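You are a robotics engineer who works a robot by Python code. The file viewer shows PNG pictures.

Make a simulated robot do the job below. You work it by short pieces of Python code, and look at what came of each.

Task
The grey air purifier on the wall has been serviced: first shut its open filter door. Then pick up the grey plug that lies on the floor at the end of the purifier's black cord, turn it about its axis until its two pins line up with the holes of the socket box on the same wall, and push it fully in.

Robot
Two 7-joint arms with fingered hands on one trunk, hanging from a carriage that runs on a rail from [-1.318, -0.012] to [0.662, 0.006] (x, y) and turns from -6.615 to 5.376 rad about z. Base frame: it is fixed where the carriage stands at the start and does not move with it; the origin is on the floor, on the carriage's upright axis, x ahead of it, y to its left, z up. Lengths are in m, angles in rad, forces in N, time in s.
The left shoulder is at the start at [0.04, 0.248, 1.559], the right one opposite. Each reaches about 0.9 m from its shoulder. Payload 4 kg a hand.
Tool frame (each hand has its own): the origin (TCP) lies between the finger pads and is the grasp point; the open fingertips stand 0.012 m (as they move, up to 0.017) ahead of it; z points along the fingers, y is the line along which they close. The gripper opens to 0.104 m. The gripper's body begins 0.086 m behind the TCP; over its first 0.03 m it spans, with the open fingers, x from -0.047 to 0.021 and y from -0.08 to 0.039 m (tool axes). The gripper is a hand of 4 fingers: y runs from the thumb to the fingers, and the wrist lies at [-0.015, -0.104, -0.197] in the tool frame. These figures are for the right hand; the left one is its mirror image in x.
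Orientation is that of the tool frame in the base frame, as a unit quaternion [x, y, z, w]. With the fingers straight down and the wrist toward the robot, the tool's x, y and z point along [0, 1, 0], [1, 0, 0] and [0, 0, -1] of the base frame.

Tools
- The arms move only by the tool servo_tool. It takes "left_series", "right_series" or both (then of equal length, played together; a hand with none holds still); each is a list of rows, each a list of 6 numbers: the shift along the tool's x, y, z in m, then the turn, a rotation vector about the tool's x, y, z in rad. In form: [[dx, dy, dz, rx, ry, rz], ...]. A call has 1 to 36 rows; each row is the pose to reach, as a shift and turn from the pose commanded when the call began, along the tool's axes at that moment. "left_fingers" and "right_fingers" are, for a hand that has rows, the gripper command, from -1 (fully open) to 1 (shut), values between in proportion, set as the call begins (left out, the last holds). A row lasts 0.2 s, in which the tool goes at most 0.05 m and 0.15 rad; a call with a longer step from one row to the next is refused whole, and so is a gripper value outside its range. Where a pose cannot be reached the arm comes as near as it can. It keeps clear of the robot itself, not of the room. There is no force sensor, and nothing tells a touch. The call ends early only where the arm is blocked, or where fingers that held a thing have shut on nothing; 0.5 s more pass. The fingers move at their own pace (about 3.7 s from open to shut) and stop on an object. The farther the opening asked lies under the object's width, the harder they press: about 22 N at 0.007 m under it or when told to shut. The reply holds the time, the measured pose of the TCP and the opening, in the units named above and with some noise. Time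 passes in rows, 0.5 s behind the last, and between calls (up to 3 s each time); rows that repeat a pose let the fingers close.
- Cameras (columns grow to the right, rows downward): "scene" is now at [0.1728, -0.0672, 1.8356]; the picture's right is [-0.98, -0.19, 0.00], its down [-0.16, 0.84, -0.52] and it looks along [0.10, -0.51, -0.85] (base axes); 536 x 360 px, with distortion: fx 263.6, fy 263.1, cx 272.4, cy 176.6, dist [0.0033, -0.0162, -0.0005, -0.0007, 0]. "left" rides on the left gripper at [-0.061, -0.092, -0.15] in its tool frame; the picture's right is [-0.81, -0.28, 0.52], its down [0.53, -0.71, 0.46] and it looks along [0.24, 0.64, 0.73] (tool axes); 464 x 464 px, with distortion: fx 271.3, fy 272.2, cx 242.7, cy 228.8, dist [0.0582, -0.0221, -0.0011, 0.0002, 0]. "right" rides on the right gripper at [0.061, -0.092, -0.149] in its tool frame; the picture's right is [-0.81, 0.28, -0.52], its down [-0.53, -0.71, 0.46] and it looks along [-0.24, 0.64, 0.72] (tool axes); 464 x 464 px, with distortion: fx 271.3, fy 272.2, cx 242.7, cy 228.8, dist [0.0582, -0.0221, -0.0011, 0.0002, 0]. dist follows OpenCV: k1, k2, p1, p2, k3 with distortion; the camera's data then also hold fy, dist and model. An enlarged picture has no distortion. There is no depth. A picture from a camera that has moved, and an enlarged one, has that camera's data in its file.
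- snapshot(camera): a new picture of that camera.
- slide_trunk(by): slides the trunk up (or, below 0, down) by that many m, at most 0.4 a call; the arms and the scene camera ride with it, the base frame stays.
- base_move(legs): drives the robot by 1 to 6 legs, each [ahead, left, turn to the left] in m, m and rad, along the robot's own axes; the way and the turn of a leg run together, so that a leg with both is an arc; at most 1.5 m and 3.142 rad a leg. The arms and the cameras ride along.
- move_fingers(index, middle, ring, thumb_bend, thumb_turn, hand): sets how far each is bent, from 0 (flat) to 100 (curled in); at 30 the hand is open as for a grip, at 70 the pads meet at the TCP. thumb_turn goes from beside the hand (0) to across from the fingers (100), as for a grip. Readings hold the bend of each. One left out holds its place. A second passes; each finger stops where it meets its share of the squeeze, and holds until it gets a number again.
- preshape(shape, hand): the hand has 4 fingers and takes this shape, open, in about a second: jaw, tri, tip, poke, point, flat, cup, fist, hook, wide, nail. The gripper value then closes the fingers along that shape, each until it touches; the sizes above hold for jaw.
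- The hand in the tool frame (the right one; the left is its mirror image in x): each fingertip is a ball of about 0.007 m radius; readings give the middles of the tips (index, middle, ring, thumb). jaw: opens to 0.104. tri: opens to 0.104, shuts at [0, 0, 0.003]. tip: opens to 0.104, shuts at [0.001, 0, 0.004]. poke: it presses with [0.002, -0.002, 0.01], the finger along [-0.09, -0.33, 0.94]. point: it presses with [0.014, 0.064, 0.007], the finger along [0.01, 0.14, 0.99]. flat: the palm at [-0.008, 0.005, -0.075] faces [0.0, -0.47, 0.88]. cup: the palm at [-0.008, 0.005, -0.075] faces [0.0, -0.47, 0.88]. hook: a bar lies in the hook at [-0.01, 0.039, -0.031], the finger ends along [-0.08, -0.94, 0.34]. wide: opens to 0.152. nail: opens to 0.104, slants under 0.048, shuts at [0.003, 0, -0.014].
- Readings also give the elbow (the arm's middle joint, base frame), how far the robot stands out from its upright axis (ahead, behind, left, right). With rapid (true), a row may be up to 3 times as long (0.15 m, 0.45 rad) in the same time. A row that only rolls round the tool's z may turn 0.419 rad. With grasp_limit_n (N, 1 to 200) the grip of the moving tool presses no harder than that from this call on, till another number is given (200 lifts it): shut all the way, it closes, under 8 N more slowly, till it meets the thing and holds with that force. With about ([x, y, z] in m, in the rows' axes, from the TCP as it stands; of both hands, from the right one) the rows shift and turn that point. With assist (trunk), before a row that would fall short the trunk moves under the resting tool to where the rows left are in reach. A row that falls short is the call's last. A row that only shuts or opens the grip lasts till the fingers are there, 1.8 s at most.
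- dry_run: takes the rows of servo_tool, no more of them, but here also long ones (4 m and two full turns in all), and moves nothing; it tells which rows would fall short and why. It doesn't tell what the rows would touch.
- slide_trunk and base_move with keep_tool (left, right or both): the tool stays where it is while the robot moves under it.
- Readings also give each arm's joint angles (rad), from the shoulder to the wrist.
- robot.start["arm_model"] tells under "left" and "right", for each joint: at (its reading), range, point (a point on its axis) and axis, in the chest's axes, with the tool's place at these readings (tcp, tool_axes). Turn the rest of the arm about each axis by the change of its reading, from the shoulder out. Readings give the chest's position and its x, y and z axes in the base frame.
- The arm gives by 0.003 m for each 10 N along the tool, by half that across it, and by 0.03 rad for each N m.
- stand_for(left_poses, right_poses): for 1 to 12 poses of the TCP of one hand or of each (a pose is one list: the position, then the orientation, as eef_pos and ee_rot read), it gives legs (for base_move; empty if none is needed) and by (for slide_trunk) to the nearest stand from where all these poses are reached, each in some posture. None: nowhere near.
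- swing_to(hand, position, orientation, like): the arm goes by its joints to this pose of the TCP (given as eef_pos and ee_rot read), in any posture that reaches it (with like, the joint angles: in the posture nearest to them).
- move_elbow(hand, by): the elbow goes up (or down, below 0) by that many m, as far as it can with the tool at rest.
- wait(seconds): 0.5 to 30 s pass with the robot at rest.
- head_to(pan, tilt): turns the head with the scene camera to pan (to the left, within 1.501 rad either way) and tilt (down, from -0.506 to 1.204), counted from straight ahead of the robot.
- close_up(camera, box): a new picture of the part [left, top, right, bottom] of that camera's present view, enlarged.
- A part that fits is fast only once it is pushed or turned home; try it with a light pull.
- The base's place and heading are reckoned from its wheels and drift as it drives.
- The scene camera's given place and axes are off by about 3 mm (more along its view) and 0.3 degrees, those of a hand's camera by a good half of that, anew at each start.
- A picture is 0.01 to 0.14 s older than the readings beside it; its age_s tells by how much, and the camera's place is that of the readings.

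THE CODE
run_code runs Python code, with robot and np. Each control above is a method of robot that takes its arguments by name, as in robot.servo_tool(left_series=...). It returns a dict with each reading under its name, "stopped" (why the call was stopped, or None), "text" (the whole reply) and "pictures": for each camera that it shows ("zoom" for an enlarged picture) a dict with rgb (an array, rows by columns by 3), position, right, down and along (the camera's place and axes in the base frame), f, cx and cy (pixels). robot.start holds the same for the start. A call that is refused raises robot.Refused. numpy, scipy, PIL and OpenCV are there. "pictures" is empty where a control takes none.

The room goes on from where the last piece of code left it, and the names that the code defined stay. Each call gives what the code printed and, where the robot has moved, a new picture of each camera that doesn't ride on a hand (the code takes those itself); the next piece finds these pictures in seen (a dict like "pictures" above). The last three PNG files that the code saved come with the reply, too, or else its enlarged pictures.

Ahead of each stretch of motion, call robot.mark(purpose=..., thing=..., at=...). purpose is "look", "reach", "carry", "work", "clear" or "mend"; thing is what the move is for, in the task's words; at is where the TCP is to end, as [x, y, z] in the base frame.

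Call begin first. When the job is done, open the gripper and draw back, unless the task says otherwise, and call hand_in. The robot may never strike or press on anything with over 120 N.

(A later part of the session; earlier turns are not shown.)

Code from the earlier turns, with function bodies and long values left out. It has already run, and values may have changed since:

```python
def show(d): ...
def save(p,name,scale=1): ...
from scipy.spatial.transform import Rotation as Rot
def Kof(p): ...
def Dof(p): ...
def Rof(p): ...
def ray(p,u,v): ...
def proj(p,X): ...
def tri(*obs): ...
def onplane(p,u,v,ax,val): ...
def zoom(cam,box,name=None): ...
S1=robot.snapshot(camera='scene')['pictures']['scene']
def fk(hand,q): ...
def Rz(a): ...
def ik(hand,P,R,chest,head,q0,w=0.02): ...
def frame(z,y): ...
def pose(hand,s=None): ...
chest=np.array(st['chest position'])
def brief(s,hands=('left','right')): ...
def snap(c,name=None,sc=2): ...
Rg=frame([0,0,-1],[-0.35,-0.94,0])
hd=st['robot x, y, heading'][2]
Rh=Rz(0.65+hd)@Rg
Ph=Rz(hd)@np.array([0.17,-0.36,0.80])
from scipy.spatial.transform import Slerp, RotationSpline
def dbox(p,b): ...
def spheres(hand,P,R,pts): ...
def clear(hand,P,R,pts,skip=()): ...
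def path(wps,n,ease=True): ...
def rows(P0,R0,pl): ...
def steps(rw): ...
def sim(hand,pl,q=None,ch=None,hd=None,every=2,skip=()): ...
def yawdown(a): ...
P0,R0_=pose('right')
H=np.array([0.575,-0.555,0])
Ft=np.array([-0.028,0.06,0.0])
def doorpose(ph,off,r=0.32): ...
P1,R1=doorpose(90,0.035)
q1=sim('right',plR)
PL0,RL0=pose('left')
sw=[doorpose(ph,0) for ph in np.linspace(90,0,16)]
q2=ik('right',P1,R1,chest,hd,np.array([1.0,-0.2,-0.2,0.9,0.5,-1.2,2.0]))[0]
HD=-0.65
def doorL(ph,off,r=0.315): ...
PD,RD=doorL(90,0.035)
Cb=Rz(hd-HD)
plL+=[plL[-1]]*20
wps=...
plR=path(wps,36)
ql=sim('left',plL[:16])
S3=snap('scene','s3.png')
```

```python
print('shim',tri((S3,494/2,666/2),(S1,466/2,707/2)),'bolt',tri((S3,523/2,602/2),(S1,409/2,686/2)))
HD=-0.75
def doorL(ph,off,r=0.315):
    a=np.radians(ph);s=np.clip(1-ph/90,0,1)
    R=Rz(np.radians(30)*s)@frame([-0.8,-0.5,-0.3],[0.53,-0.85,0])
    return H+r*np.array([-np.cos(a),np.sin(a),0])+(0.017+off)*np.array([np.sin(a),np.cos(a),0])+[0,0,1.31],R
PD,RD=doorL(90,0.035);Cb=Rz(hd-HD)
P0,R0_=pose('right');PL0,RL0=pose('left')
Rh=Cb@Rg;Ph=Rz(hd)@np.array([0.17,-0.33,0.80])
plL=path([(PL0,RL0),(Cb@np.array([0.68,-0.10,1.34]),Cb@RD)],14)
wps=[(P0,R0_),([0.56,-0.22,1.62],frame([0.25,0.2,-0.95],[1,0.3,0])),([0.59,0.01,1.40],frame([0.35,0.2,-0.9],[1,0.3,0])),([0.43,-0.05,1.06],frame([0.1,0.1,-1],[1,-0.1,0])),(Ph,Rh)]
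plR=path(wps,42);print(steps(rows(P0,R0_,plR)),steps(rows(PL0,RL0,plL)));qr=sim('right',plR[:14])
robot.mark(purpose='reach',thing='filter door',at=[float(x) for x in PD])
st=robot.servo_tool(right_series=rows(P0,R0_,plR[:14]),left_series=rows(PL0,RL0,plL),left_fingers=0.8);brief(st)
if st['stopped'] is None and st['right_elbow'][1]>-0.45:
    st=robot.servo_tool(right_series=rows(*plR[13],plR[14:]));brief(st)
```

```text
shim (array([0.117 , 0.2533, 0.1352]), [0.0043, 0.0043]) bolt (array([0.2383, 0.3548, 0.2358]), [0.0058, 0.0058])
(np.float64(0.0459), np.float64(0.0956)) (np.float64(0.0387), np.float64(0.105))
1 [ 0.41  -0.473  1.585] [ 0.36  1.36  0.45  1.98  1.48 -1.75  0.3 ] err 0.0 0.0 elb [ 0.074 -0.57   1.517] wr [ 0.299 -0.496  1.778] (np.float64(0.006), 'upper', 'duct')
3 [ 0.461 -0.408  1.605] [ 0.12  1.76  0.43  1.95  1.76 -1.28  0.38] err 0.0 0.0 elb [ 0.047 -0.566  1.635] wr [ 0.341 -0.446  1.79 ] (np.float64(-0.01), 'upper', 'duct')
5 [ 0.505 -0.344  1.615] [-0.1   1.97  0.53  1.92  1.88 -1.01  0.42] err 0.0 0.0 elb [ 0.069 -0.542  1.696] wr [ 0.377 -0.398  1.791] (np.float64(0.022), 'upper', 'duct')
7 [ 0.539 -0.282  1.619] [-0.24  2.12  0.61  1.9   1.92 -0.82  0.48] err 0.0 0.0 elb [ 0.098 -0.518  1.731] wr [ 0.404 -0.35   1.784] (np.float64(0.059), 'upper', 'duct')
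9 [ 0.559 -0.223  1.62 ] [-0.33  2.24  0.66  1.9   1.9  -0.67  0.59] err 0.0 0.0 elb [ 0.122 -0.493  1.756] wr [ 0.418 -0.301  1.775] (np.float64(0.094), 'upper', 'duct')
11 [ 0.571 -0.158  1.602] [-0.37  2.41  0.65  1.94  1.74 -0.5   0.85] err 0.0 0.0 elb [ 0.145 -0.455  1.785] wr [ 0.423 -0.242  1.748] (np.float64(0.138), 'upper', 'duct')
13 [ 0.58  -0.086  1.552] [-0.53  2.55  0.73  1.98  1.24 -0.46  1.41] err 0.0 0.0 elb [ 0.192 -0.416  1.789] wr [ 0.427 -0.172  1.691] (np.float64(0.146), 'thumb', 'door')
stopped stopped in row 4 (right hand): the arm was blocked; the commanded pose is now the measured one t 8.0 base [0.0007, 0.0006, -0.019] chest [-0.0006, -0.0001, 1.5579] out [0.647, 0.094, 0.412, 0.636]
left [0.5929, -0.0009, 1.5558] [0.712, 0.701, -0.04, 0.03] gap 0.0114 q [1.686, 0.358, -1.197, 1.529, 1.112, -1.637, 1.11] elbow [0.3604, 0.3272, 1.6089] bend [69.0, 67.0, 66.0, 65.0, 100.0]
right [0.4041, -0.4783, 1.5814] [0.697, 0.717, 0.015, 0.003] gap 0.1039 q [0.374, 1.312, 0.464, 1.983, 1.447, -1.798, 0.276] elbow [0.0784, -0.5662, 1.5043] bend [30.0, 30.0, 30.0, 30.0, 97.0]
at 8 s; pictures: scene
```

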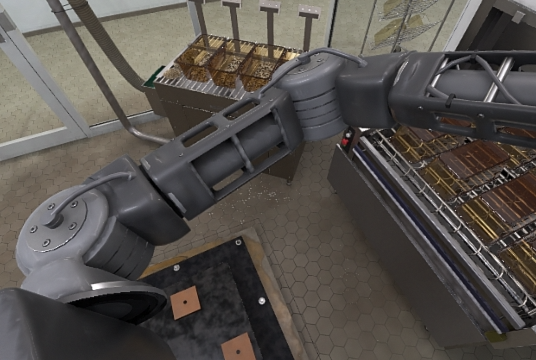

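```python
robot.mark(purpose='look',thing='right elbow and wall duct',at=st['right_eef_pos'])
st=robot.head_to(pan=-1.38,tilt=0.85)
S4=snap('scene','s4.png')
Z4=zoom('scene',[float(x) for x in np.r_[proj(S4,[-0.272,-0.62,1.272])[0]-[42,28],proj(S4,[-0.272,-0.62,1.272])[0]+[42,28]]])
P0,R0_=pose('right')
for W1,zz,yy in [([0.60,-0.30,1.52],[0.25,0.1,-0.95],[1,0.2,0]),([0.62,-0.36,1.55],[0.35,0.0,-0.95],[1,0.1,0]),([0.58,-0.24,1.50],[0.15,0.1,-0.95],[1,0.4,0])]:
    wps=[(P0,R0_),(W1,frame(zz,yy)),([0.60,0.01,1.38],frame([0.35,0.2,-0.9],[1,0.3,0])),([0.43,-0.05,1.06],frame([0.1,0.1,-1],[1,-0.1,0])),(Ph,Rh)]
    pl=path(wps,88);print(W1);sim('right',pl[:36],every=3)
```

```text
[0.6, -0.3, 1.52]
2 [ 0.442 -0.458  1.576] [ 0.43  1.45  0.26  1.96  1.51 -1.58  0.32] err 0.0 0.0 elb [ 0.07  -0.573  1.541] wr [ 0.327 -0.484  1.766] (np.float64(0.002), 'upper', 'duct')
5 [ 0.493 -0.428  1.566] [ 0.1   1.8   0.3   1.91  1.72 -1.13  0.35] err 0.0 0.0 elb [ 0.051 -0.563  1.643] wr [ 0.371 -0.459  1.751] (np.float64(-0.005), 'upper', 'duct')
8 [ 0.538 -0.396  1.555] [-0.14  1.96  0.39  1.87  1.78 -0.9   0.38] err 0.0 0.0 elb [ 0.078 -0.545  1.687] wr [ 0.409 -0.433  1.734] (np.float64(0.026), 'upper', 'duct')
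11 [ 0.574 -0.362  1.543] [-0.3   2.08  0.45  1.84  1.78 -0.73  0.43] err 0.0 0.0 elb [ 0.107 -0.528  1.711] wr [ 0.438 -0.404  1.715] (np.float64(0.059), 'upper', 'duct')
14 [ 0.595 -0.326  1.53 ] [-0.39  2.16  0.48  1.85  1.73 -0.6   0.53] err 0.0 0.0 elb [ 0.13  -0.512  1.725] wr [ 0.453 -0.374  1.695] (np.float64(0.086), 'upper', 'duct')
17 [ 0.6   -0.287  1.515] [-0.43  2.23  0.47  1.9   1.6  -0.49  0.72] err 0.0 0.0 elb [ 0.143 -0.499  1.737] wr [ 0.453 -0.342  1.674] (np.float64(0.101), 'upper', 'wall')
20 [ 0.6   -0.237  1.499] [-0.5   2.3   0.52  1.97  1.33 -0.44  1.04] err 0.0 0.0 elb [ 0.163 -0.484  1.745] wr [ 0.448 -0.298  1.652] (np.float64(0.089), 'thumb', 'door')
23 [ 0.6   -0.177  1.482] [-0.64  2.35  0.66  2.01  1.04 -0.5   1.36] err 0.0 0.0 elb [ 0.195 -0.469  1.738] wr [ 0.445 -0.244  1.629] (np.float64(0.07), 'thumb', 'door')
26 [ 0.6   -0.117  1.463] [-0.79  2.44  0.8   2.01  0.84 -0.59  1.58] err 0.0 0.0 elb [ 0.234 -0.444  1.728] wr [ 0.442 -0.188  1.604] (np.float64(0.051), 'thumb', 'door')
29 [ 0.6   -0.061  1.441] [-0.91  2.56  0.89  1.99  0.71 -0.68  1.74] err 0.0 0.0 elb [ 0.269 -0.412  1.716] wr [ 0.441 -0.136  1.579] (np.float64(0.067), 'thumb', 'door')
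32 [ 0.6   -0.017  1.418] [-1.15  2.57  1.1   1.95  0.63 -0.81  1.68] err 0.004 0.01 elb [ 0.301 -0.407  1.662] wr [ 0.439 -0.101  1.554] (np.float64(0.098), 'thumb', 'door')
35 [0.6   0.007 1.392] [-1.15  2.57  1.04  1.97  0.54 -0.73  1.78] err 0.025 0.08 elb [ 0.301 -0.408  1.66 ] wr [ 0.437 -0.108  1.534] (np.float64(0.1), 'palm', 'door')
[0.62, -0.36, 1.55]
2 [ 0.45  -0.465  1.58 ] [ 0.4   1.5   0.25  1.94  1.53 -1.51  0.31] err 0.0 0.0 elb [ 0.063 -0.574  1.557] wr [ 0.332 -0.487  1.768] (np.float64(-0.004), 'upper', 'duct')
5 [ 0.512 -0.444  1.575] [ 0.91  1.21 -0.19  1.86  1.26 -1.59  0.29] err 0.0 0.0 elb [ 0.143 -0.553  1.509] wr [ 0.381 -0.466  1.755] (np.float64(0.044), 'upper', 'purifier')
8 [ 0.566 -0.42   1.568] [ 1.    1.08 -0.31  1.8   1.11 -1.53  0.28] err 0.0 0.0 elb [ 0.183 -0.533  1.495] wr [ 0.422 -0.441  1.738] (np.float64(0.03), 'upper', 'purifier')
11 [ 0.604 -0.392  1.56 ] [ 1.02  0.99 -0.37  1.78  1.   -1.45  0.29] err 0.0 0.0 elb [ 0.207 -0.516  1.484] wr [ 0.449 -0.415  1.72 ] (np.float64(0.025), 'upper', 'purifier')
14 [ 0.62  -0.362  1.551] [ 1.    0.94 -0.4   1.81  0.93 -1.38  0.33] err 0.0 0.0 elb [ 0.215 -0.508  1.473] wr [ 0.456 -0.388  1.701] (np.float64(0.019), 'upper', 'purifier')
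17 [ 0.62  -0.323  1.539] [ 0.96  0.91 -0.42  1.89  0.87 -1.34  0.4 ] err 0.0 0.0 elb [ 0.218 -0.501  1.461] wr [ 0.45  -0.354  1.682] (np.float64(0.013), 'upper', 'purifier')
20 [ 0.619 -0.269  1.524] [ 0.94  0.84 -0.47  1.96  0.77 -1.32  0.49] err 0.0 0.0 elb [ 0.229 -0.486  1.446] wr [ 0.446 -0.308  1.661] (np.float64(0.015), 'upper', 'purifier')
23 [ 0.617 -0.207  1.506] [ 0.93  0.75 -0.55  2.01  0.66 -1.32  0.57] err 0.0 0.0 elb [ 0.247 -0.461  1.43 ] wr [ 0.443 -0.255  1.638] (np.float64(0.03), 'upper', 'purifier')
26 [ 0.615 -0.144  1.484] [ 0.93  0.63 -0.64  2.02  0.54 -1.33  0.64] err 0.0 0.0 elb [ 0.265 -0.43   1.414] wr [ 0.441 -0.2    1.615] (np.float64(0.058), 'upper', 'purifier')
29 [ 0.612 -0.084  1.461] [ 0.92  0.52 -0.73  1.99  0.43 -1.32  0.71] err 0.0 0.0 elb [ 0.279 -0.397  1.399] wr [ 0.441 -0.148  1.59 ] (np.float64(0.061), 'thumb', 'door')
32 [ 0.608 -0.035  1.435] [ 0.9   0.43 -0.81  1.95  0.35 -1.3   0.75] err 0.0 0.0 elb [ 0.286 -0.367  1.386] wr [ 0.441 -0.106  1.565] (np.float64(0.086), 'thumb', 'door')
35 [ 0.604 -0.001  1.407] [ 0.88  0.36 -0.86  1.91  0.29 -1.28  0.79] err 0.0 0.0 elb [ 0.286 -0.347  1.374] wr [ 0.441 -0.077  1.54 ] (np.float64(0.104), 'palm', 'door')
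[0.58, -0.24, 1.5]
2 [ 0.434 -0.453  1.575] [ 0.43  1.42  0.28  1.98  1.52 -1.62  0.31] err 0.0 0.0 elb [ 0.073 -0.572  1.535] wr [ 0.322 -0.48   1.767] (np.float64(0.005), 'upper', 'duct')
5 [ 0.472 -0.416  1.564] [ 0.16  1.77  0.28  1.95  1.74 -1.2   0.31] err 0.0 0.0 elb [ 0.048 -0.566  1.633] wr [ 0.359 -0.452  1.754] (np.float64(-0.01), 'upper', 'duct')
8 [ 0.507 -0.379  1.552] [-0.08  1.93  0.38  1.92  1.84 -0.99  0.29] err 0.0 0.0 elb [ 0.069 -0.549  1.68 ] wr [ 0.393 -0.424  1.739] (np.float64(0.017), 'upper', 'duct')
11 [ 0.537 -0.34   1.538] [-0.26  2.05  0.46  1.9   1.9  -0.84  0.28] err 0.0 0.0 elb [ 0.098 -0.532  1.707] wr [ 0.423 -0.394  1.723] (np.float64(0.05), 'upper', 'duct')
14 [ 0.56  -0.301  1.524] [-0.39  2.15  0.52  1.88  1.92 -0.71  0.3 ] err 0.0 0.0 elb [ 0.127 -0.515  1.723] wr [ 0.445 -0.362  1.705] (np.float64(0.083), 'upper', 'duct')
17 [ 0.576 -0.26   1.508] [-0.47  2.23  0.55  1.88  1.9  -0.59  0.36] err 0.0 0.0 elb [ 0.151 -0.497  1.735] wr [ 0.457 -0.329  1.685] (np.float64(0.103), 'upper', 'wall')
20 [ 0.583 -0.217  1.492] [-0.51  2.34  0.54  1.92  1.8  -0.45  0.53] err 0.0 0.0 elb [ 0.171 -0.474  1.751] wr [ 0.46  -0.292  1.663] (np.float64(0.09), 'thumb', 'door')
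23 [ 0.589 -0.163  1.474] [-0.55  2.5   0.53  1.95  1.49 -0.32  0.96] err 0.0 0.0 elb [ 0.195 -0.435  1.773] wr [ 0.458 -0.242  1.638] (np.float64(0.069), 'thumb', 'door')
26 [ 0.593 -0.104  1.455] [-0.73  2.52  0.72  1.97  1.05 -0.45  1.39] err 0.0 0.0 elb [ 0.234 -0.424  1.748] wr [ 0.454 -0.186  1.61 ] (np.float64(0.051), 'thumb', 'door')
29 [ 0.597 -0.05   1.433] [-0.94  2.57  0.92  1.95  0.82 -0.62  1.58] err 0.0 0.0 elb [ 0.274 -0.409  1.711] wr [ 0.45  -0.132  1.581] (np.float64(0.071), 'thumb', 'door')
32 [ 0.599 -0.009  1.41 ] [-1.15  2.57  1.09  1.94  0.66 -0.75  1.64] err 0.009 0.03 elb [ 0.301 -0.407  1.662] wr [ 0.443 -0.104  1.551] (np.float64(0.101), 'palm', 'door')
35 [0.6   0.01  1.384] [-1.15  2.57  1.03  1.97  0.52 -0.71  1.8 ] err 0.029 0.09 elb [ 0.301 -0.408  1.66 ] wr [ 0.437 -0.111  1.528] (np.float64(0.097), 'palm', 'door')
at 11 s; pictures: scene, s4.png
```

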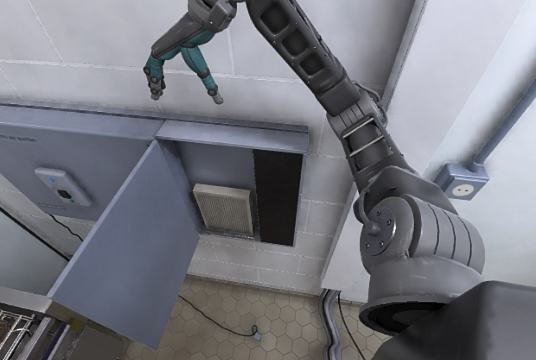

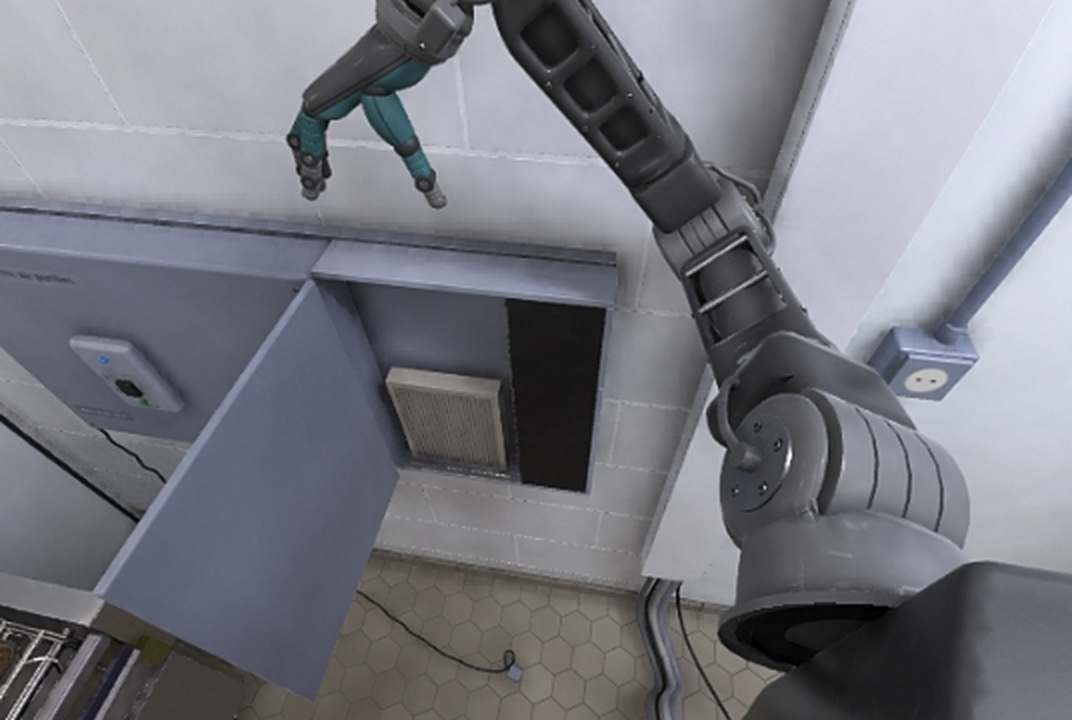

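```python
q0=np.array(st['right_joint angles']);chest=np.array(st['chest position']);hd=st['robot x, y, heading'][2]
PA=np.array([0.59,-0.24,1.57]);RA=frame([0.25,0.15,-0.95],[1,0.25,0])
qA,e,er,pts=ik('right',PA,RA,chest,hd,np.array([1.3,0.65,-0.7,1.85,0.9,-1.55,0.5]));print(qA,e,er)
C=Rz(hd)
for s in np.linspace(0,1,9):
    p,R,pts=fk('right',q0+(qA-q0)*s);p=C@p+chest;R=C@R;pts=pts@C.T+chest;print(round(s,2),'tcp',p.round(3),'elbow',pts[3].round(3),'wrist',pts[5].round(3),clear('right',p,R,pts))
wps=[(PA,RA),([0.59,0.0,1.37],frame([0.35,0.2,-0.9],[1,0.3,0])),([0.43,-0.05,1.06],frame([0.1,0.1,-1],[1,-0.1,0])),(Ph,Rh)]
plR=path(wps,32);print(steps(rows(PA,RA,plR)));sim('right',plR,q=qA)
```

```text
[ 1.1545  0.8227 -0.5367  1.8825  1.0467 -1.4818  0.4978] 2.3666901818992394e-05 0.00016748351824548468
0.0 tcp [ 0.406 -0.478  1.579] elbow [ 0.081 -0.567  1.503] wrist [ 0.298 -0.5    1.773] (np.float64(0.014), 'upper', 'duct')
0.12 tcp [ 0.431 -0.466  1.567] elbow [ 0.098 -0.561  1.489] wrist [ 0.318 -0.497  1.757] (np.float64(0.032), 'upper', 'duct')
0.25 tcp [ 0.458 -0.449  1.557] elbow [ 0.117 -0.554  1.478] wrist [ 0.34  -0.488  1.743] (np.float64(0.024), 'upper', 'purifier')
0.38 tcp [ 0.484 -0.425  1.551] elbow [ 0.139 -0.545  1.47 ] wrist [ 0.362 -0.472  1.733] (np.float64(0.007), 'upper', 'purifier')
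0.5 tcp [ 0.51  -0.396  1.549] elbow [ 0.162 -0.535  1.465] wrist [ 0.384 -0.449  1.726] (np.float64(0.001), 'upper', 'purifier')
0.62 tcp [ 0.535 -0.363  1.55 ] elbow [ 0.185 -0.523  1.465] wrist [ 0.404 -0.42   1.722] (np.float64(0.005), 'upper', 'purifier')
0.75 tcp [ 0.557 -0.325  1.554] elbow [ 0.209 -0.51   1.469] wrist [ 0.422 -0.386  1.722] (np.float64(0.014), 'upper', 'purifier')
0.88 tcp [ 0.575 -0.284  1.561] elbow [ 0.233 -0.495  1.477] wrist [ 0.436 -0.348  1.724] (np.float64(0.029), 'upper', 'purifier')
1.0 tcp [ 0.59 -0.24  1.57] elbow [ 0.255 -0.48   1.488] wrist [ 0.446 -0.306  1.728] (np.float64(0.048), 'upper', 'purifier')
(np.float64(0.0471), np.float64(0.0941))
1 [ 0.59  -0.189  1.547] [ 1.13  0.75 -0.6   1.94  0.94 -1.46  0.6 ] err 0.0 0.0 elb [ 0.267 -0.462  1.475] wr [ 0.444 -0.257  1.701] (np.float64(0.051), 'upper', 'purifier')
3 [ 0.59  -0.109  1.502] [ 1.08  0.63 -0.73  1.99  0.73 -1.41  0.73] err 0.0 0.0 elb [ 0.285 -0.427  1.448] wr [ 0.438 -0.181  1.65 ] (np.float64(0.069), 'upper', 'purifier')
5 [ 0.59  -0.045  1.454] [ 1.02  0.52 -0.85  1.99  0.53 -1.34  0.82] err 0.0 0.0 elb [ 0.293 -0.394  1.421] wr [ 0.434 -0.122  1.595] (np.float64(0.089), 'thumb', 'door')
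7 [ 0.59  -0.007  1.403] [ 0.94  0.46 -0.94  1.96  0.37 -1.26  0.89] err 0.0 0.0 elb [ 0.288 -0.374  1.395] wr [ 0.431 -0.085  1.54 ] (np.float64(0.098), 'palm', 'door')
9 [ 0.588 -0.     1.347] [ 0.86  0.45 -0.99  1.93  0.27 -1.19  0.94] err 0.0 0.0 elb [ 0.273 -0.372  1.372] wr [ 0.43  -0.077  1.486] (np.float64(0.073), 'palm', 'door')
11 [ 0.567 -0.006  1.281] [ 0.75  0.47 -1.04  1.93  0.17 -1.17  1.01] err 0.0 0.0 elb [ 0.249 -0.377  1.348] wr [ 0.414 -0.075  1.429] (np.float64(0.066), 'palm', 'door')
13 [ 0.531 -0.016  1.21 ] [ 0.62  0.5  -1.09  1.94  0.06 -1.18  1.11] err 0.0 0.0 elb [ 0.218 -0.382  1.324] wr [ 0.385 -0.075  1.369] (np.float64(0.075), 'palm', 'door')
15 [ 0.486 -0.029  1.14 ] [ 0.49  0.51 -1.13  1.93 -0.06 -1.2   1.23] err 0.0 0.0 elb [ 0.184 -0.386  1.303] wr [ 0.349 -0.074  1.311] (np.float64(0.075), 'fing', 'door')
17 [ 0.443 -0.045  1.077] [ 0.37  0.51 -1.16  1.89 -0.16 -1.23  1.36] err 0.0 0.0 elb [ 0.152 -0.385  1.286] wr [ 0.315 -0.073  1.259] (np.float64(0.082), 'fing', 'door')
19 [ 0.404 -0.064  1.025] [ 0.27  0.5  -1.17  1.84 -0.25 -1.27  1.5 ] err 0.0 0.0 elb [ 0.123 -0.382  1.274] wr [ 0.285 -0.074  1.215] (np.float64(0.099), 'fing', 'door')
21 [ 0.365 -0.094  0.977] [ 0.16  0.51 -1.17  1.78 -0.33 -1.29  1.67] err 0.0 0.0 elb [ 0.093 -0.384  1.267] wr [ 0.253 -0.084  1.17 ] (np.float64(0.118), 'upper', 'purifier')
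23 [ 0.323 -0.133  0.931] [ 0.06  0.52 -1.15  1.71 -0.41 -1.31  1.86] err 0.0 0.0 elb [ 0.063 -0.388  1.264] wr [ 0.219 -0.103  1.126] (np.float64(0.129), 'upper', 'purifier')
25 [ 0.281 -0.181  0.889] [-0.04  0.54 -1.12  1.62 -0.45 -1.31  2.05] err 0.0 0.0 elb [ 0.035 -0.393  1.266] wr [ 0.187 -0.13   1.085] (np.float64(0.14), 'upper', 'purifier')
27 [ 0.237 -0.236  0.85 ] [-0.12  0.56 -1.08  1.53 -0.46 -1.28  2.24] err 0.0 0.0 elb [ 0.012 -0.399  1.27 ] wr [ 0.156 -0.166  1.047] (np.float64(0.145), 'upper', 'duct')
29 [ 0.191 -0.296  0.817] [-0.2   0.59 -1.02  1.42 -0.43 -1.23  2.41] err 0.0 0.0 elb [-0.007 -0.406  1.276] wr [ 0.127 -0.211  1.014] (np.float64(0.138), 'upper', 'duct')
31 [ 0.164 -0.333  0.8  ] [-0.23  0.6  -0.99  1.35 -0.41 -1.18  2.49] err 0.0 0.0 elb [-0.015 -0.411  1.28 ] wr [ 0.112 -0.242  0.997] (np.float64(0.133), 'upper', 'duct')
at 11 s; pictures: none, as the robot has not moved
```

```python
PA=np.array([0.59,-0.26,1.58])
qA,e,er,pts=ik('right',PA,RA,chest,hd,np.array([2.3,0.8,-1.7,1.85,1.2,-1.3,0.5]));print(qA,e,er)
for s in np.linspace(0,1,9):
    p,R,pts=fk('right',q0+(qA-q0)*s);p=C@p+chest;R=C@R;pts=pts@C.T+chest;print(round(s,2),'tcp',p.round(3),'elbow',pts[3].round(3),'wrist',pts[5].round(3),clear('right',p,R,pts))
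wps=[(PA,RA),([0.59,0.02,1.37],frame([0.35,0.2,-0.9],[1,0.3,0])),([0.43,-0.05,1.06],frame([0.1,0.1,-1],[1,-0.1,0])),(Ph,Rh)]
plR=path(wps,34);print(steps(rows(PA,RA,plR)));sim('right',plR,q=qA,every=3)
```

```text
[ 2.0959  1.1263 -1.7056  1.8556  1.4753 -0.9855  0.6122] 1.6845969484292968e-05 0.00025097381872010114
0.0 tcp [ 0.406 -0.478  1.579] elbow [ 0.081 -0.567  1.503] wrist [ 0.298 -0.5    1.773] (np.float64(0.014), 'upper', 'duct')
0.12 tcp [ 0.442 -0.444  1.576] elbow [ 0.102 -0.563  1.504] wrist [ 0.327 -0.482  1.764] (np.float64(0.034), 'upper', 'duct')
0.25 tcp [ 0.475 -0.406  1.575] elbow [ 0.123 -0.559  1.511] wrist [ 0.355 -0.458  1.757] (np.float64(0.041), 'upper', 'wall')
0.38 tcp [ 0.503 -0.366  1.577] elbow [ 0.143 -0.555  1.522] wrist [ 0.38  -0.43   1.753] (np.float64(0.045), 'upper', 'wall')
0.5 tcp [ 0.526 -0.329  1.579] elbow [ 0.16  -0.55   1.539] wrist [ 0.4  -0.4   1.75] (np.float64(0.05), 'upper', 'wall')
0.62 tcp [ 0.545 -0.296  1.58 ] elbow [ 0.173 -0.545  1.56 ] wrist [ 0.417 -0.371  1.747] (np.float64(0.055), 'upper', 'wall')
0.75 tcp [ 0.562 -0.272  1.58 ] elbow [ 0.18  -0.54   1.584] wrist [ 0.43  -0.348  1.744] (np.float64(0.06), 'upper', 'wall')
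0.88 tcp [ 0.576 -0.259  1.58 ] elbow [ 0.182 -0.535  1.611] wrist [ 0.439 -0.332  1.741] (np.float64(0.065), 'upper', 'wall')
1.0 tcp [ 0.59 -0.26  1.58] elbow [ 0.177 -0.531  1.638] wrist [ 0.446 -0.326  1.738] (np.float64(0.069), 'upper', 'wall')
(np.float64(0.0475), np.float64(0.0916))
2 [ 0.59  -0.163  1.541] [ 2.04  0.97 -1.74  1.96  1.23 -0.93  0.95] err 0.0 0.0 elb [ 0.219 -0.503  1.647] wr [ 0.442 -0.233  1.693] (np.float64(0.097), 'upper', 'wall')
5 [ 0.59  -0.053  1.478] [ 1.9   0.73 -1.76  1.98  0.87 -0.94  1.33] err 0.0 0.0 elb [ 0.282 -0.447  1.636] wr [ 0.435 -0.129  1.621] (np.float64(0.098), 'thumb', 'door')
8 [0.59  0.011 1.408] [ 1.74  0.55 -1.79  1.93  0.59 -0.98  1.54] err 0.0 0.0 elb [ 0.322 -0.398  1.601] wr [ 0.431 -0.068  1.544] (np.float64(0.114), 'palm', 'door')
11 [0.583 0.018 1.327] [ 1.6   0.5  -1.85  1.89  0.42 -0.99  1.66] err 0.0 0.0 elb [ 0.332 -0.384  1.559] wr [ 0.427 -0.057  1.468] (np.float64(0.086), 'palm', 'door')
14 [0.54  0.001 1.227] [ 1.44  0.5  -1.92  1.92  0.29 -1.07  1.79] err 0.0 0.0 elb [ 0.328 -0.384  1.509] wr [ 0.392 -0.06   1.384] (np.float64(0.084), 'palm', 'door')
17 [ 0.476 -0.026  1.125] [ 1.26  0.5  -2.    1.91  0.19 -1.18  1.95] err 0.0 0.0 elb [ 0.314 -0.383  1.455] wr [ 0.342 -0.068  1.299] (np.float64(0.081), 'fing', 'door')
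20 [ 0.417 -0.058  1.042] [ 1.08  0.49 -2.04  1.86  0.13 -1.28  2.12] err 0.0 0.0 elb [ 0.292 -0.38   1.405] wr [ 0.295 -0.075  1.229] (np.float64(0.091), 'fing', 'door')
23 [ 0.36  -0.104  0.971] [ 0.91  0.5  -2.06  1.78  0.08 -1.37  2.32] err 0.0 0.0 elb [ 0.259 -0.383  1.363] wr [ 0.248 -0.092  1.165] (np.float64(0.104), 'upper', 'purifier')
26 [ 0.299 -0.166  0.906] [ 0.73  0.53 -2.07  1.67  0.04 -1.42  2.55] err 0.0 0.0 elb [ 0.218 -0.393  1.33 ] wr [ 0.2   -0.124  1.102] (np.float64(0.094), 'upper', 'purifier')
29 [ 0.235 -0.242  0.849] [ 0.57  0.58 -2.05  1.53  0.04 -1.39  2.79] err 0.0 0.0 elb [ 0.174 -0.406  1.309] wr [ 0.155 -0.172  1.046] (np.float64(0.081), 'upper', 'purifier')
32 [ 0.173 -0.321  0.806] [ 0.43  0.63 -2.02  1.38  0.08 -1.29  2.98] err 0.0 0.0 elb [ 0.137 -0.42   1.3  ] wr [ 0.117 -0.231  1.003] (np.float64(0.07), 'upper', 'purifier')
33 [ 0.164 -0.333  0.8  ] [ 0.41  0.64 -2.01  1.35  0.08 -1.26  3.  ] err 0.0 0.0 elb [ 0.131 -0.423  1.299] wr [ 0.112 -0.242  0.997] (np.float64(0.069), 'upper', 'purifier')
at 11 s; pictures: none, as the robot has not moved
```

```python
qA,e,er,pts=ik('right',PA,RA,chest,hd,np.array([1.8,0.7,-1.15,1.85,1.15,-1.35,0.55]));print(qA,e,er)
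cl=[]
for s in np.linspace(0.12,1,9):
    p,R,pts=fk('right',q0+(qA-q0)*s);p=C@p+chest;R=C@R;pts=pts@C.T+chest;cl.append(clear('right',p,R,pts)[0])
print(cl,pts[3])
if min(cl)>0.024:
    robot.mark(purpose='mend',thing='right arm away from the wall',at=[float(x) for x in PA])
    st=robot.swing_to(hand='right',position=PA.tolist(),orientation=Rot.from_matrix(RA).as_quat().tolist(),like=qA.tolist());brief(st)
    P0,R0_=pose('right');PL0,RL0=pose('left')
    wps=[(P0,R0_),([0.59,0.02,1.37],frame([0.35,0.2,-0.9],[1,0.3,0])),([0.43,-0.05,1.06],frame([0.1,0.1,-1],[1,-0.1,0])),(Ph,Rh)]
    plR=path(wps,34);print(steps(rows(P0,R0_,plR)));sim('right',plR,every=3)
    plL=path([(PL0,RL0),(Cb@np.array([0.68,-0.10,1.34]),Cb@RD)],13);sim('left',plL,every=4);plL+=[plL[-1]]*21;print(steps(rows(PL0,RL0,plL)))
    print(min(np.linalg.norm(a[0]-b[0]) for a,b in zip(plL,plR)))
    print(robot.dry_run(right_series=rows(P0,R0_,plR),left_series=rows(PL0,RL0,plL))['text'])
```

```text
[ 1.6095  1.091  -1.1201  1.8555  1.3252 -1.1853  0.5733] 2.8482041950039402e-05 0.00023314763967265898
[np.float64(0.03), np.float64(0.04), np.float64(0.042), np.float64(0.044), np.float64(0.051), np.float64(0.057), np.float64(0.063), np.float64(0.068), np.float64(0.073)] [ 0.2043 -0.527   1.578 ]
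stopped None t 14.3 base [0.0009, 0.0006, -0.017] chest [-0.0005, 0.0001, 1.5582] out [0.669, 0.094, 0.412, 0.6]
left [0.5931, -0.0006, 1.5557] [0.712, 0.701, -0.04, 0.03] gap 0.0087 q [1.691, 0.358, -1.201, 1.527, 1.117, -1.635, 1.112] elbow [0.3564, 0.3289, 1.6073] bend [66.0, 66.0, 66.0, 66.0, 100.0]
right [0.5902, -0.2598, 1.5796] [0.612, 0.777, 0.139, 0.051] gap 0.1039 q [1.817, 1.115, -1.375, 1.848, 1.4, -1.093, 0.586] elbow [0.1937, -0.5319, 1.6059] bend [30.0, 30.0, 30.0, 30.0, 97.0]
(np.float64(0.0475), np.float64(0.0916))
2 [ 0.59  -0.163  1.541] [ 1.77  0.97 -1.43  1.96  1.16 -1.06  0.88] err 0.0 0.0 elb [ 0.234 -0.504  1.603] wr [ 0.442 -0.234  1.693] (np.float64(0.096), 'upper', 'wall')
5 [ 0.59  -0.053  1.478] [ 1.66  0.74 -1.5   1.98  0.82 -1.06  1.2 ] err 0.0 0.0 elb [ 0.291 -0.449  1.583] wr [ 0.435 -0.129  1.62 ] (np.float64(0.098), 'thumb', 'door')
8 [0.59  0.011 1.407] [ 1.53  0.57 -1.57  1.93  0.55 -1.07  1.38] err 0.0 0.0 elb [ 0.322 -0.403  1.546] wr [ 0.431 -0.068  1.544] (np.float64(0.114), 'palm', 'door')
11 [0.583 0.018 1.327] [ 1.4   0.53 -1.63  1.89  0.38 -1.06  1.48] err 0.0 0.0 elb [ 0.323 -0.392  1.507] wr [ 0.427 -0.057  1.468] (np.float64(0.086), 'palm', 'door')
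14 [0.54  0.001 1.227] [ 1.25  0.54 -1.71  1.92  0.24 -1.12  1.62] err 0.0 0.0 elb [ 0.31  -0.395  1.46 ] wr [ 0.392 -0.06   1.384] (np.float64(0.085), 'palm', 'door')
17 [ 0.476 -0.026  1.125] [ 1.07  0.55 -1.79  1.91  0.12 -1.21  1.78] err 0.0 0.0 elb [ 0.286 -0.397  1.412] wr [ 0.342 -0.068  1.299] (np.float64(0.081), 'fing', 'door')
20 [ 0.417 -0.058  1.042] [ 0.9   0.55 -1.84  1.86  0.04 -1.3   1.96] err 0.0 0.0 elb [ 0.258 -0.396  1.371] wr [ 0.295 -0.075  1.229] (np.float64(0.091), 'fing', 'door')
23 [ 0.36  -0.104  0.971] [ 0.74  0.56 -1.86  1.78 -0.03 -1.38  2.17] err 0.0 0.0 elb [ 0.222 -0.399  1.337] wr [ 0.248 -0.092  1.165] (np.float64(0.088), 'upper', 'purifier')
26 [ 0.299 -0.166  0.906] [ 0.57  0.59 -1.86  1.67 -0.08 -1.41  2.41] err 0.0 0.0 elb [ 0.18  -0.406  1.312] wr [ 0.2   -0.124  1.102] (np.float64(0.081), 'upper', 'purifier')
29 [ 0.235 -0.242  0.849] [ 0.42  0.63 -1.84  1.52 -0.07 -1.39  2.66] err 0.0 0.0 elb [ 0.138 -0.417  1.299] wr [ 0.155 -0.172  1.046] (np.float64(0.073), 'upper', 'purifier')
32 [ 0.173 -0.321  0.806] [ 0.29  0.67 -1.8   1.38 -0.03 -1.29  2.87] err 0.0 0.0 elb [ 0.105 -0.428  1.295] wr [ 0.117 -0.231  1.003] (np.float64(0.073), 'upper', 'purifier')
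33 [ 0.164 -0.333  0.8  ] [ 0.28  0.68 -1.79  1.35 -0.02 -1.27  2.89] err 0.0 0.0 elb [ 0.1   -0.43   1.295] wr [ 0.112 -0.242  0.997] (np.float64(0.073), 'upper', 'purifier')
3 [0.588 0.105 1.496] [ 1.39  0.79 -1.03  1.79  1.29 -1.32  1.01] err 0.0 0.0 elb [0.293 0.456 1.53 ] wr [0.499 0.208 1.674] (np.float64(0.267), 'fing', 'door')
7 [0.58  0.24  1.419] [ 0.94  1.14 -0.81  1.68  1.9  -0.94  0.43] err 0.0 0.0 elb [0.186 0.532 1.484] wr [0.512 0.412 1.545] (np.float64(0.378), 'fing', 'door')
11 [0.574 0.366 1.348] [ 0.67  1.04 -0.6   1.13  2.44 -1.26 -0.18] err 0.0 0.0 elb [0.179 0.517 1.434] wr [0.525 0.578 1.402] (np.float64(0.498), 'fing', 'door')
12 [0.573 0.38  1.34 ] [ 0.68  1.01 -0.6   1.03  2.46 -1.33 -0.22] err 0.0 0.0 elb [0.186 0.511 1.428] wr [0.526 0.594 1.385] (np.float64(0.511), 'fing', 'door')
(np.float64(0.0387), np.float64(0.1052))
0.2257502997129369
every row is in reach
left fingertips at the last pose, as now bent (base frame): [[0.585, 0.37, 1.343], [0.587, 0.375, 1.327], [0.59, 0.383, 1.313], [0.562, 0.379, 1.337]]
right fingertips at the last pose, as now bent (base frame): [[0.191, -0.385, 0.797], [0.175, -0.392, 0.796], [0.16, -0.398, 0.8], [0.143, -0.278, 0.798]]
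at 14 s; pictures: scene
```

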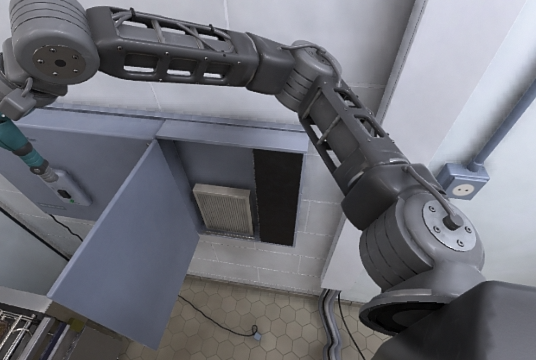

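```python
robot.mark(purpose='reach',thing='filter door',at=[float(x) for x in PD])
st=robot.servo_tool(right_series=rows(P0,R0_,plR),left_series=rows(PL0,RL0,plL));brief(st)
if st['stopped'] is None and np.hypot(*st['right_elbow'][:2])<0.47:
    st=robot.base_move(legs=[[0,0,HD-st['robot x, y, heading'][2]]]);brief(st)
    st=robot.head_to(pan=-0.45,tilt=1.05)
    S5=snap('scene','s5.png');L5=snap('left','l5.png');R5=snap('right','r5.png')
```

```text
stopped None t 21.6 base [0.0009, 0.0006, -0.017] chest [-0.0005, 0.0002, 1.5587] out [0.631, 0.094, 0.662, 0.501]
left [0.5763, 0.3789, 1.3367] [0.647, 0.484, -0.471, 0.355] gap 0.0087 q [0.679, 1.007, -0.6, 1.021, 2.464, -1.333, -0.23] elbow [0.1875, 0.5095, 1.4271] bend [66.0, 66.0, 66.0, 66.0, 100.0]
right [0.1645, -0.3315, 0.8006] [0.983, 0.185, -0.001, -0.001] gap 0.1039 q [0.171, 0.686, -1.621, 1.349, -0.099, -1.258, 2.803] elbow [0.0745, -0.4304, 1.2909] bend [30.0, 30.0, 30.0, 30.0, 97.0]
stopped None t 24.0 base [-0.0014, 0.0027, -0.767] chest [-0.0005, 0.0002, 1.5586] out [0.631, 0.094, 0.662, 0.501]
left [0.6811, -0.1092, 1.3375] [0.777, 0.215, -0.569, 0.16] gap 0.0087 q [0.681, 1.007, -0.6, 1.021, 2.464, -1.333, -0.229] elbow [0.4817, 0.2436, 1.4281] bend [66.0, 66.0, 66.0, 66.0, 100.0]
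right [-0.1034, -0.3554, 0.7998] [0.983, -0.184, 0.0, -0.001] gap 0.1039 q [0.171, 0.688, -1.621, 1.351, -0.099, -1.262, 2.803] elbow [-0.2383, -0.3682, 1.2933] bend [30.0, 30.0, 30.0, 30.0, 97.0]
at 26 s; pictures: scene, s5.png, l5.png, r5.png
```

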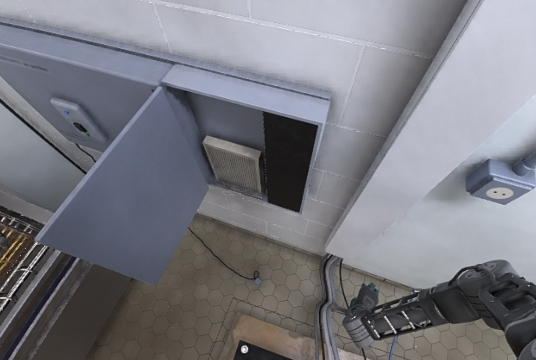

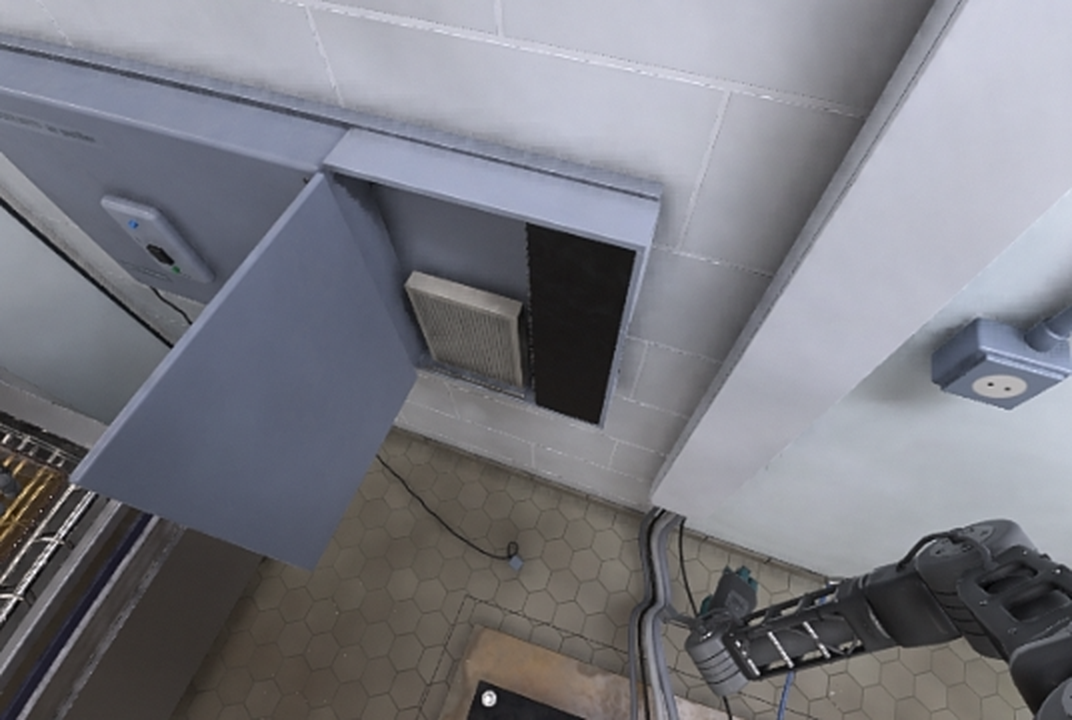

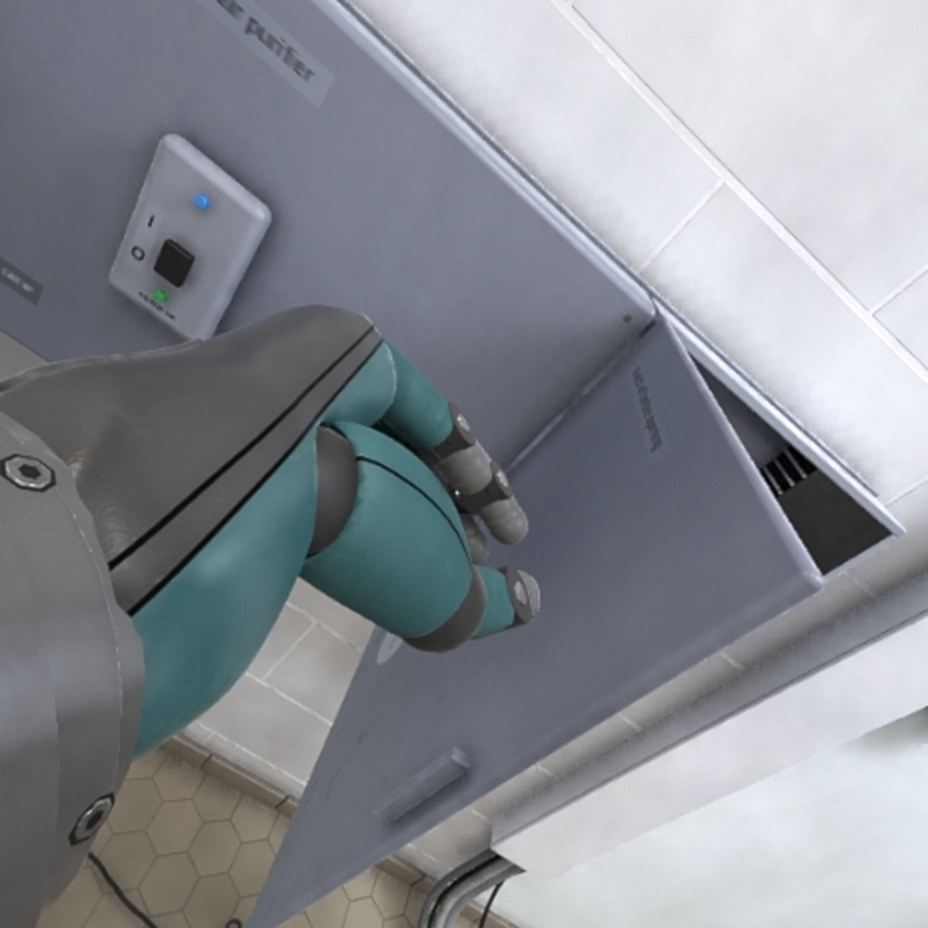

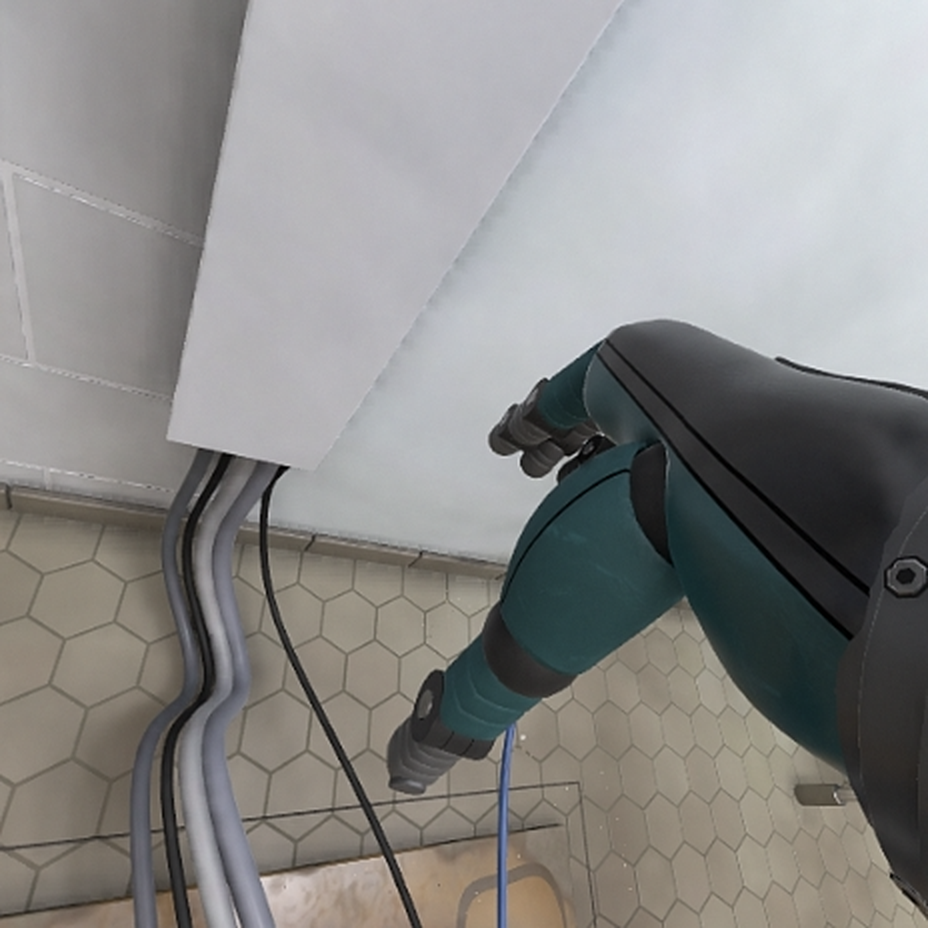

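```python
print(st['chest axes'])
def heading(): return float(np.arctan2(st['chest axes'][0][1],st['chest axes'][0][0]))
print(heading())
print('hinge top',tri((S5,320/2,173/2),(L5,660/2,315/2)))
print('free top',tri((S5,73/2,481/2),(L5,817/2,581/2)))
print('screw on fixed front',tri((S5,307/2,180/2),(L5,627/2,318/2)))
print('box corner',tri((S5,647/2,246/2),(L5,903/2,531/2)))
print('led',tri((S5,133/2,224/2),(L5,202/2,201/2)))
print('duct corner',tri((S5,652/2,501/2),(R5,168/2,440/2),(L5,492/2,848/2)))
PL0,RL0=pose('left')
wps=[(PL0,RL0),doorL(90,0.03,0.335)]+[doorL(p,0) for p in np.linspace(82,3,10)]
plL=path(wps,30);print(steps(rows(PL0,RL0,plL)));sim('left',plL,every=3,hd=heading(),skip=('door',))
print(robot.dry_run(left_series=rows(PL0,RL0,plL))['text'])
Z5=zoom('scene',[455,152,536,206],'z5.png')
Zl=zoom('left',[290,170,360,240],'zl.png')
```

```text
[[0.7208, -0.6931, 0.0], [0.6931, 0.7208, 0.0], [0.0, 0.0, 1.0]]
-0.7658094676464157
hinge top (array([ 0.5748, -0.5582,  1.387 ]), [0.0034, 0.0034])
free top (array([ 0.5648, -0.1537,  1.3883]), [0.0017, 0.0017])
screw on fixed front (array([ 0.6   , -0.5572,  1.3659]), [0.0006, 0.0006])
box corner (array([ 0.169 , -0.5799,  1.3881]), [0.0005, 0.0005])
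led (array([ 0.998 , -0.5189,  1.1838]), [0.0025, 0.0025])
duct corner (array([-0.0009, -0.6149,  0.3748]), [0.0104, 0.0096, 0.0016])
(np.float64(0.026), np.float64(0.0249))
2 [ 0.667 -0.164  1.322] [ 0.72  0.91 -0.64  1.02  2.41 -1.25 -0.21] err 0.0 0.0 elb [0.485 0.219 1.415] wr [0.777 0.026 1.367] (np.float64(0.339), 'fing', 'purifier')
5 [ 0.63  -0.215  1.31 ] [ 0.69  0.87 -0.67  1.15  2.38 -1.1  -0.16] err 0.0 0.0 elb [0.48  0.211 1.402] wr [ 0.738 -0.024  1.356] (np.float64(0.288), 'fing', 'purifier')
8 [ 0.57  -0.236  1.31 ] [ 0.56  0.94 -0.67  1.44  2.37 -0.86 -0.08] err 0.0 0.0 elb [0.468 0.243 1.397] wr [ 0.672 -0.043  1.355] (np.float64(0.268), 'fing', 'purifier')
11 [ 0.502 -0.248  1.31 ] [ 0.45  1.03 -0.71  1.74  2.32 -0.57  0.02] err 0.0 0.0 elb [0.459 0.276 1.403] wr [ 0.591 -0.048  1.355] (np.float64(0.259), 'fing', 'purifier')
14 [ 0.438 -0.271  1.31 ] [ 0.51  1.08 -0.91  1.95  2.15 -0.26  0.24] err 0.0 0.0 elb [0.464 0.279 1.417] wr [ 0.513 -0.065  1.355] (np.float64(0.239), 'fing', 'purifier')
17 [ 0.38  -0.307  1.31 ] [ 0.33  0.88 -0.75  2.07  1.06 -0.31  1.17] err 0.0 0.0 elb [0.431 0.257 1.354] wr [ 0.44  -0.096  1.355] (np.float64(0.207), 'fing', 'purifier')
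20 [ 0.332 -0.354  1.31 ] [ 0.2   0.55 -0.65  2.08  0.61 -0.53  1.35] err 0.0 0.0 elb [0.365 0.206 1.282] wr [ 0.376 -0.139  1.355] (np.float64(0.163), 'fing', 'purifier')
23 [ 0.295 -0.411  1.31 ] [ 0.18  0.26 -0.67  2.    0.32 -0.63  1.41] err 0.0 0.0 elb [0.305 0.143 1.25 ] wr [ 0.323 -0.193  1.355] (np.float64(0.109), 'fing', 'purifier')
26 [ 0.27  -0.474  1.31 ] [ 0.21  0.02 -0.69  1.83  0.09 -0.65  1.45] err 0.0 0.0 elb [0.255 0.079 1.246] wr [ 0.283 -0.255  1.355] (np.float64(0.049), 'fing', 'purifier')
29 [ 0.261 -0.522  1.31 ] [ 0.25 -0.14 -0.67  1.66 -0.06 -0.62  1.48] err 0.0 0.0 elb [0.227 0.034 1.256] wr [ 0.263 -0.302  1.355] (np.float64(0.004), 'fing', 'purifier')
every row is in reach
left fingertips at the last pose, as now bent (base frame): [[0.269, -0.533, 1.313], [0.272, -0.529, 1.297], [0.277, -0.521, 1.282], [0.249, -0.519, 1.308]]
at 26 s; pictures: scene, z5.png, zl.png
```

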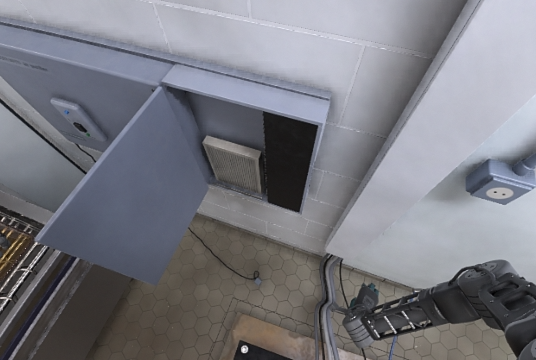

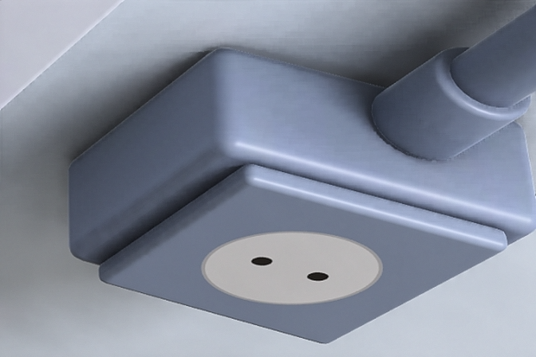

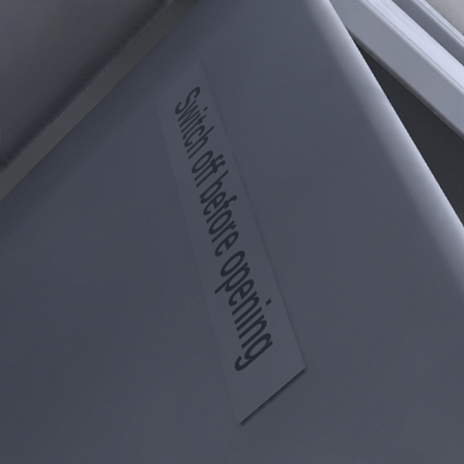

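```python
hz=onplane(L5,462/2,755/2,0,0.585);print('handle top',hz)
assert hz[2]<1.245
robot.mark(purpose='work',thing='filter door',at=[float(x) for x in plL[-1][0]])
st=robot.servo_tool(left_series=rows(PL0,RL0,plL));brief(st,('left',));print(st['left_fingertips'])
S6=snap('scene','s6.png');L6=snap('left','l6.png')
def zoomat(cam,p,X,hw,name=None,sc=2):
    c=proj(p,X)[0];W,Hh=p['rgb'].shape[1],p['rgb'].shape[0];hh=hw*Hh/W
    c=np.clip(c,[hw,hh],[W-hw,Hh-hh])
    z=zoom(cam,[float(c[0]-hw),float(c[1]-hh),float(c[0]+hw),float(c[1]+hh)])
    if name: save(z,name,sc)
    return z
Z6=zoomat('scene',S6,[0.2,-0.56,1.38],48,'z6.png')
```

```text
handle top [ 0.585  -0.1631  1.176 ]
stopped None t 32.8 base [-0.0014, 0.0028, -0.767] chest [-0.0005, 0.0001, 1.5586] out [0.594, 0.094, 0.314, 0.501]
left [0.2605, -0.5223, 1.3098] [0.698, 0.41, -0.506, 0.299] gap 0.0093 q [0.333, -0.052, -0.778, 1.66, -0.11, -0.634, 1.682] elbow [0.267, 0.0365, 1.2606] bend [66.0, 66.0, 66.0, 66.0, 100.0]
[[-0.0066, 0.0124, 0.0036], [0.0109, 0.012, 0.0037], [0.028, 0.0124, -0.0001], [0.0003, -0.0133, 0.0029]]
at 33 s; pictures: scene, s6.png, l6.png, z6.png
```

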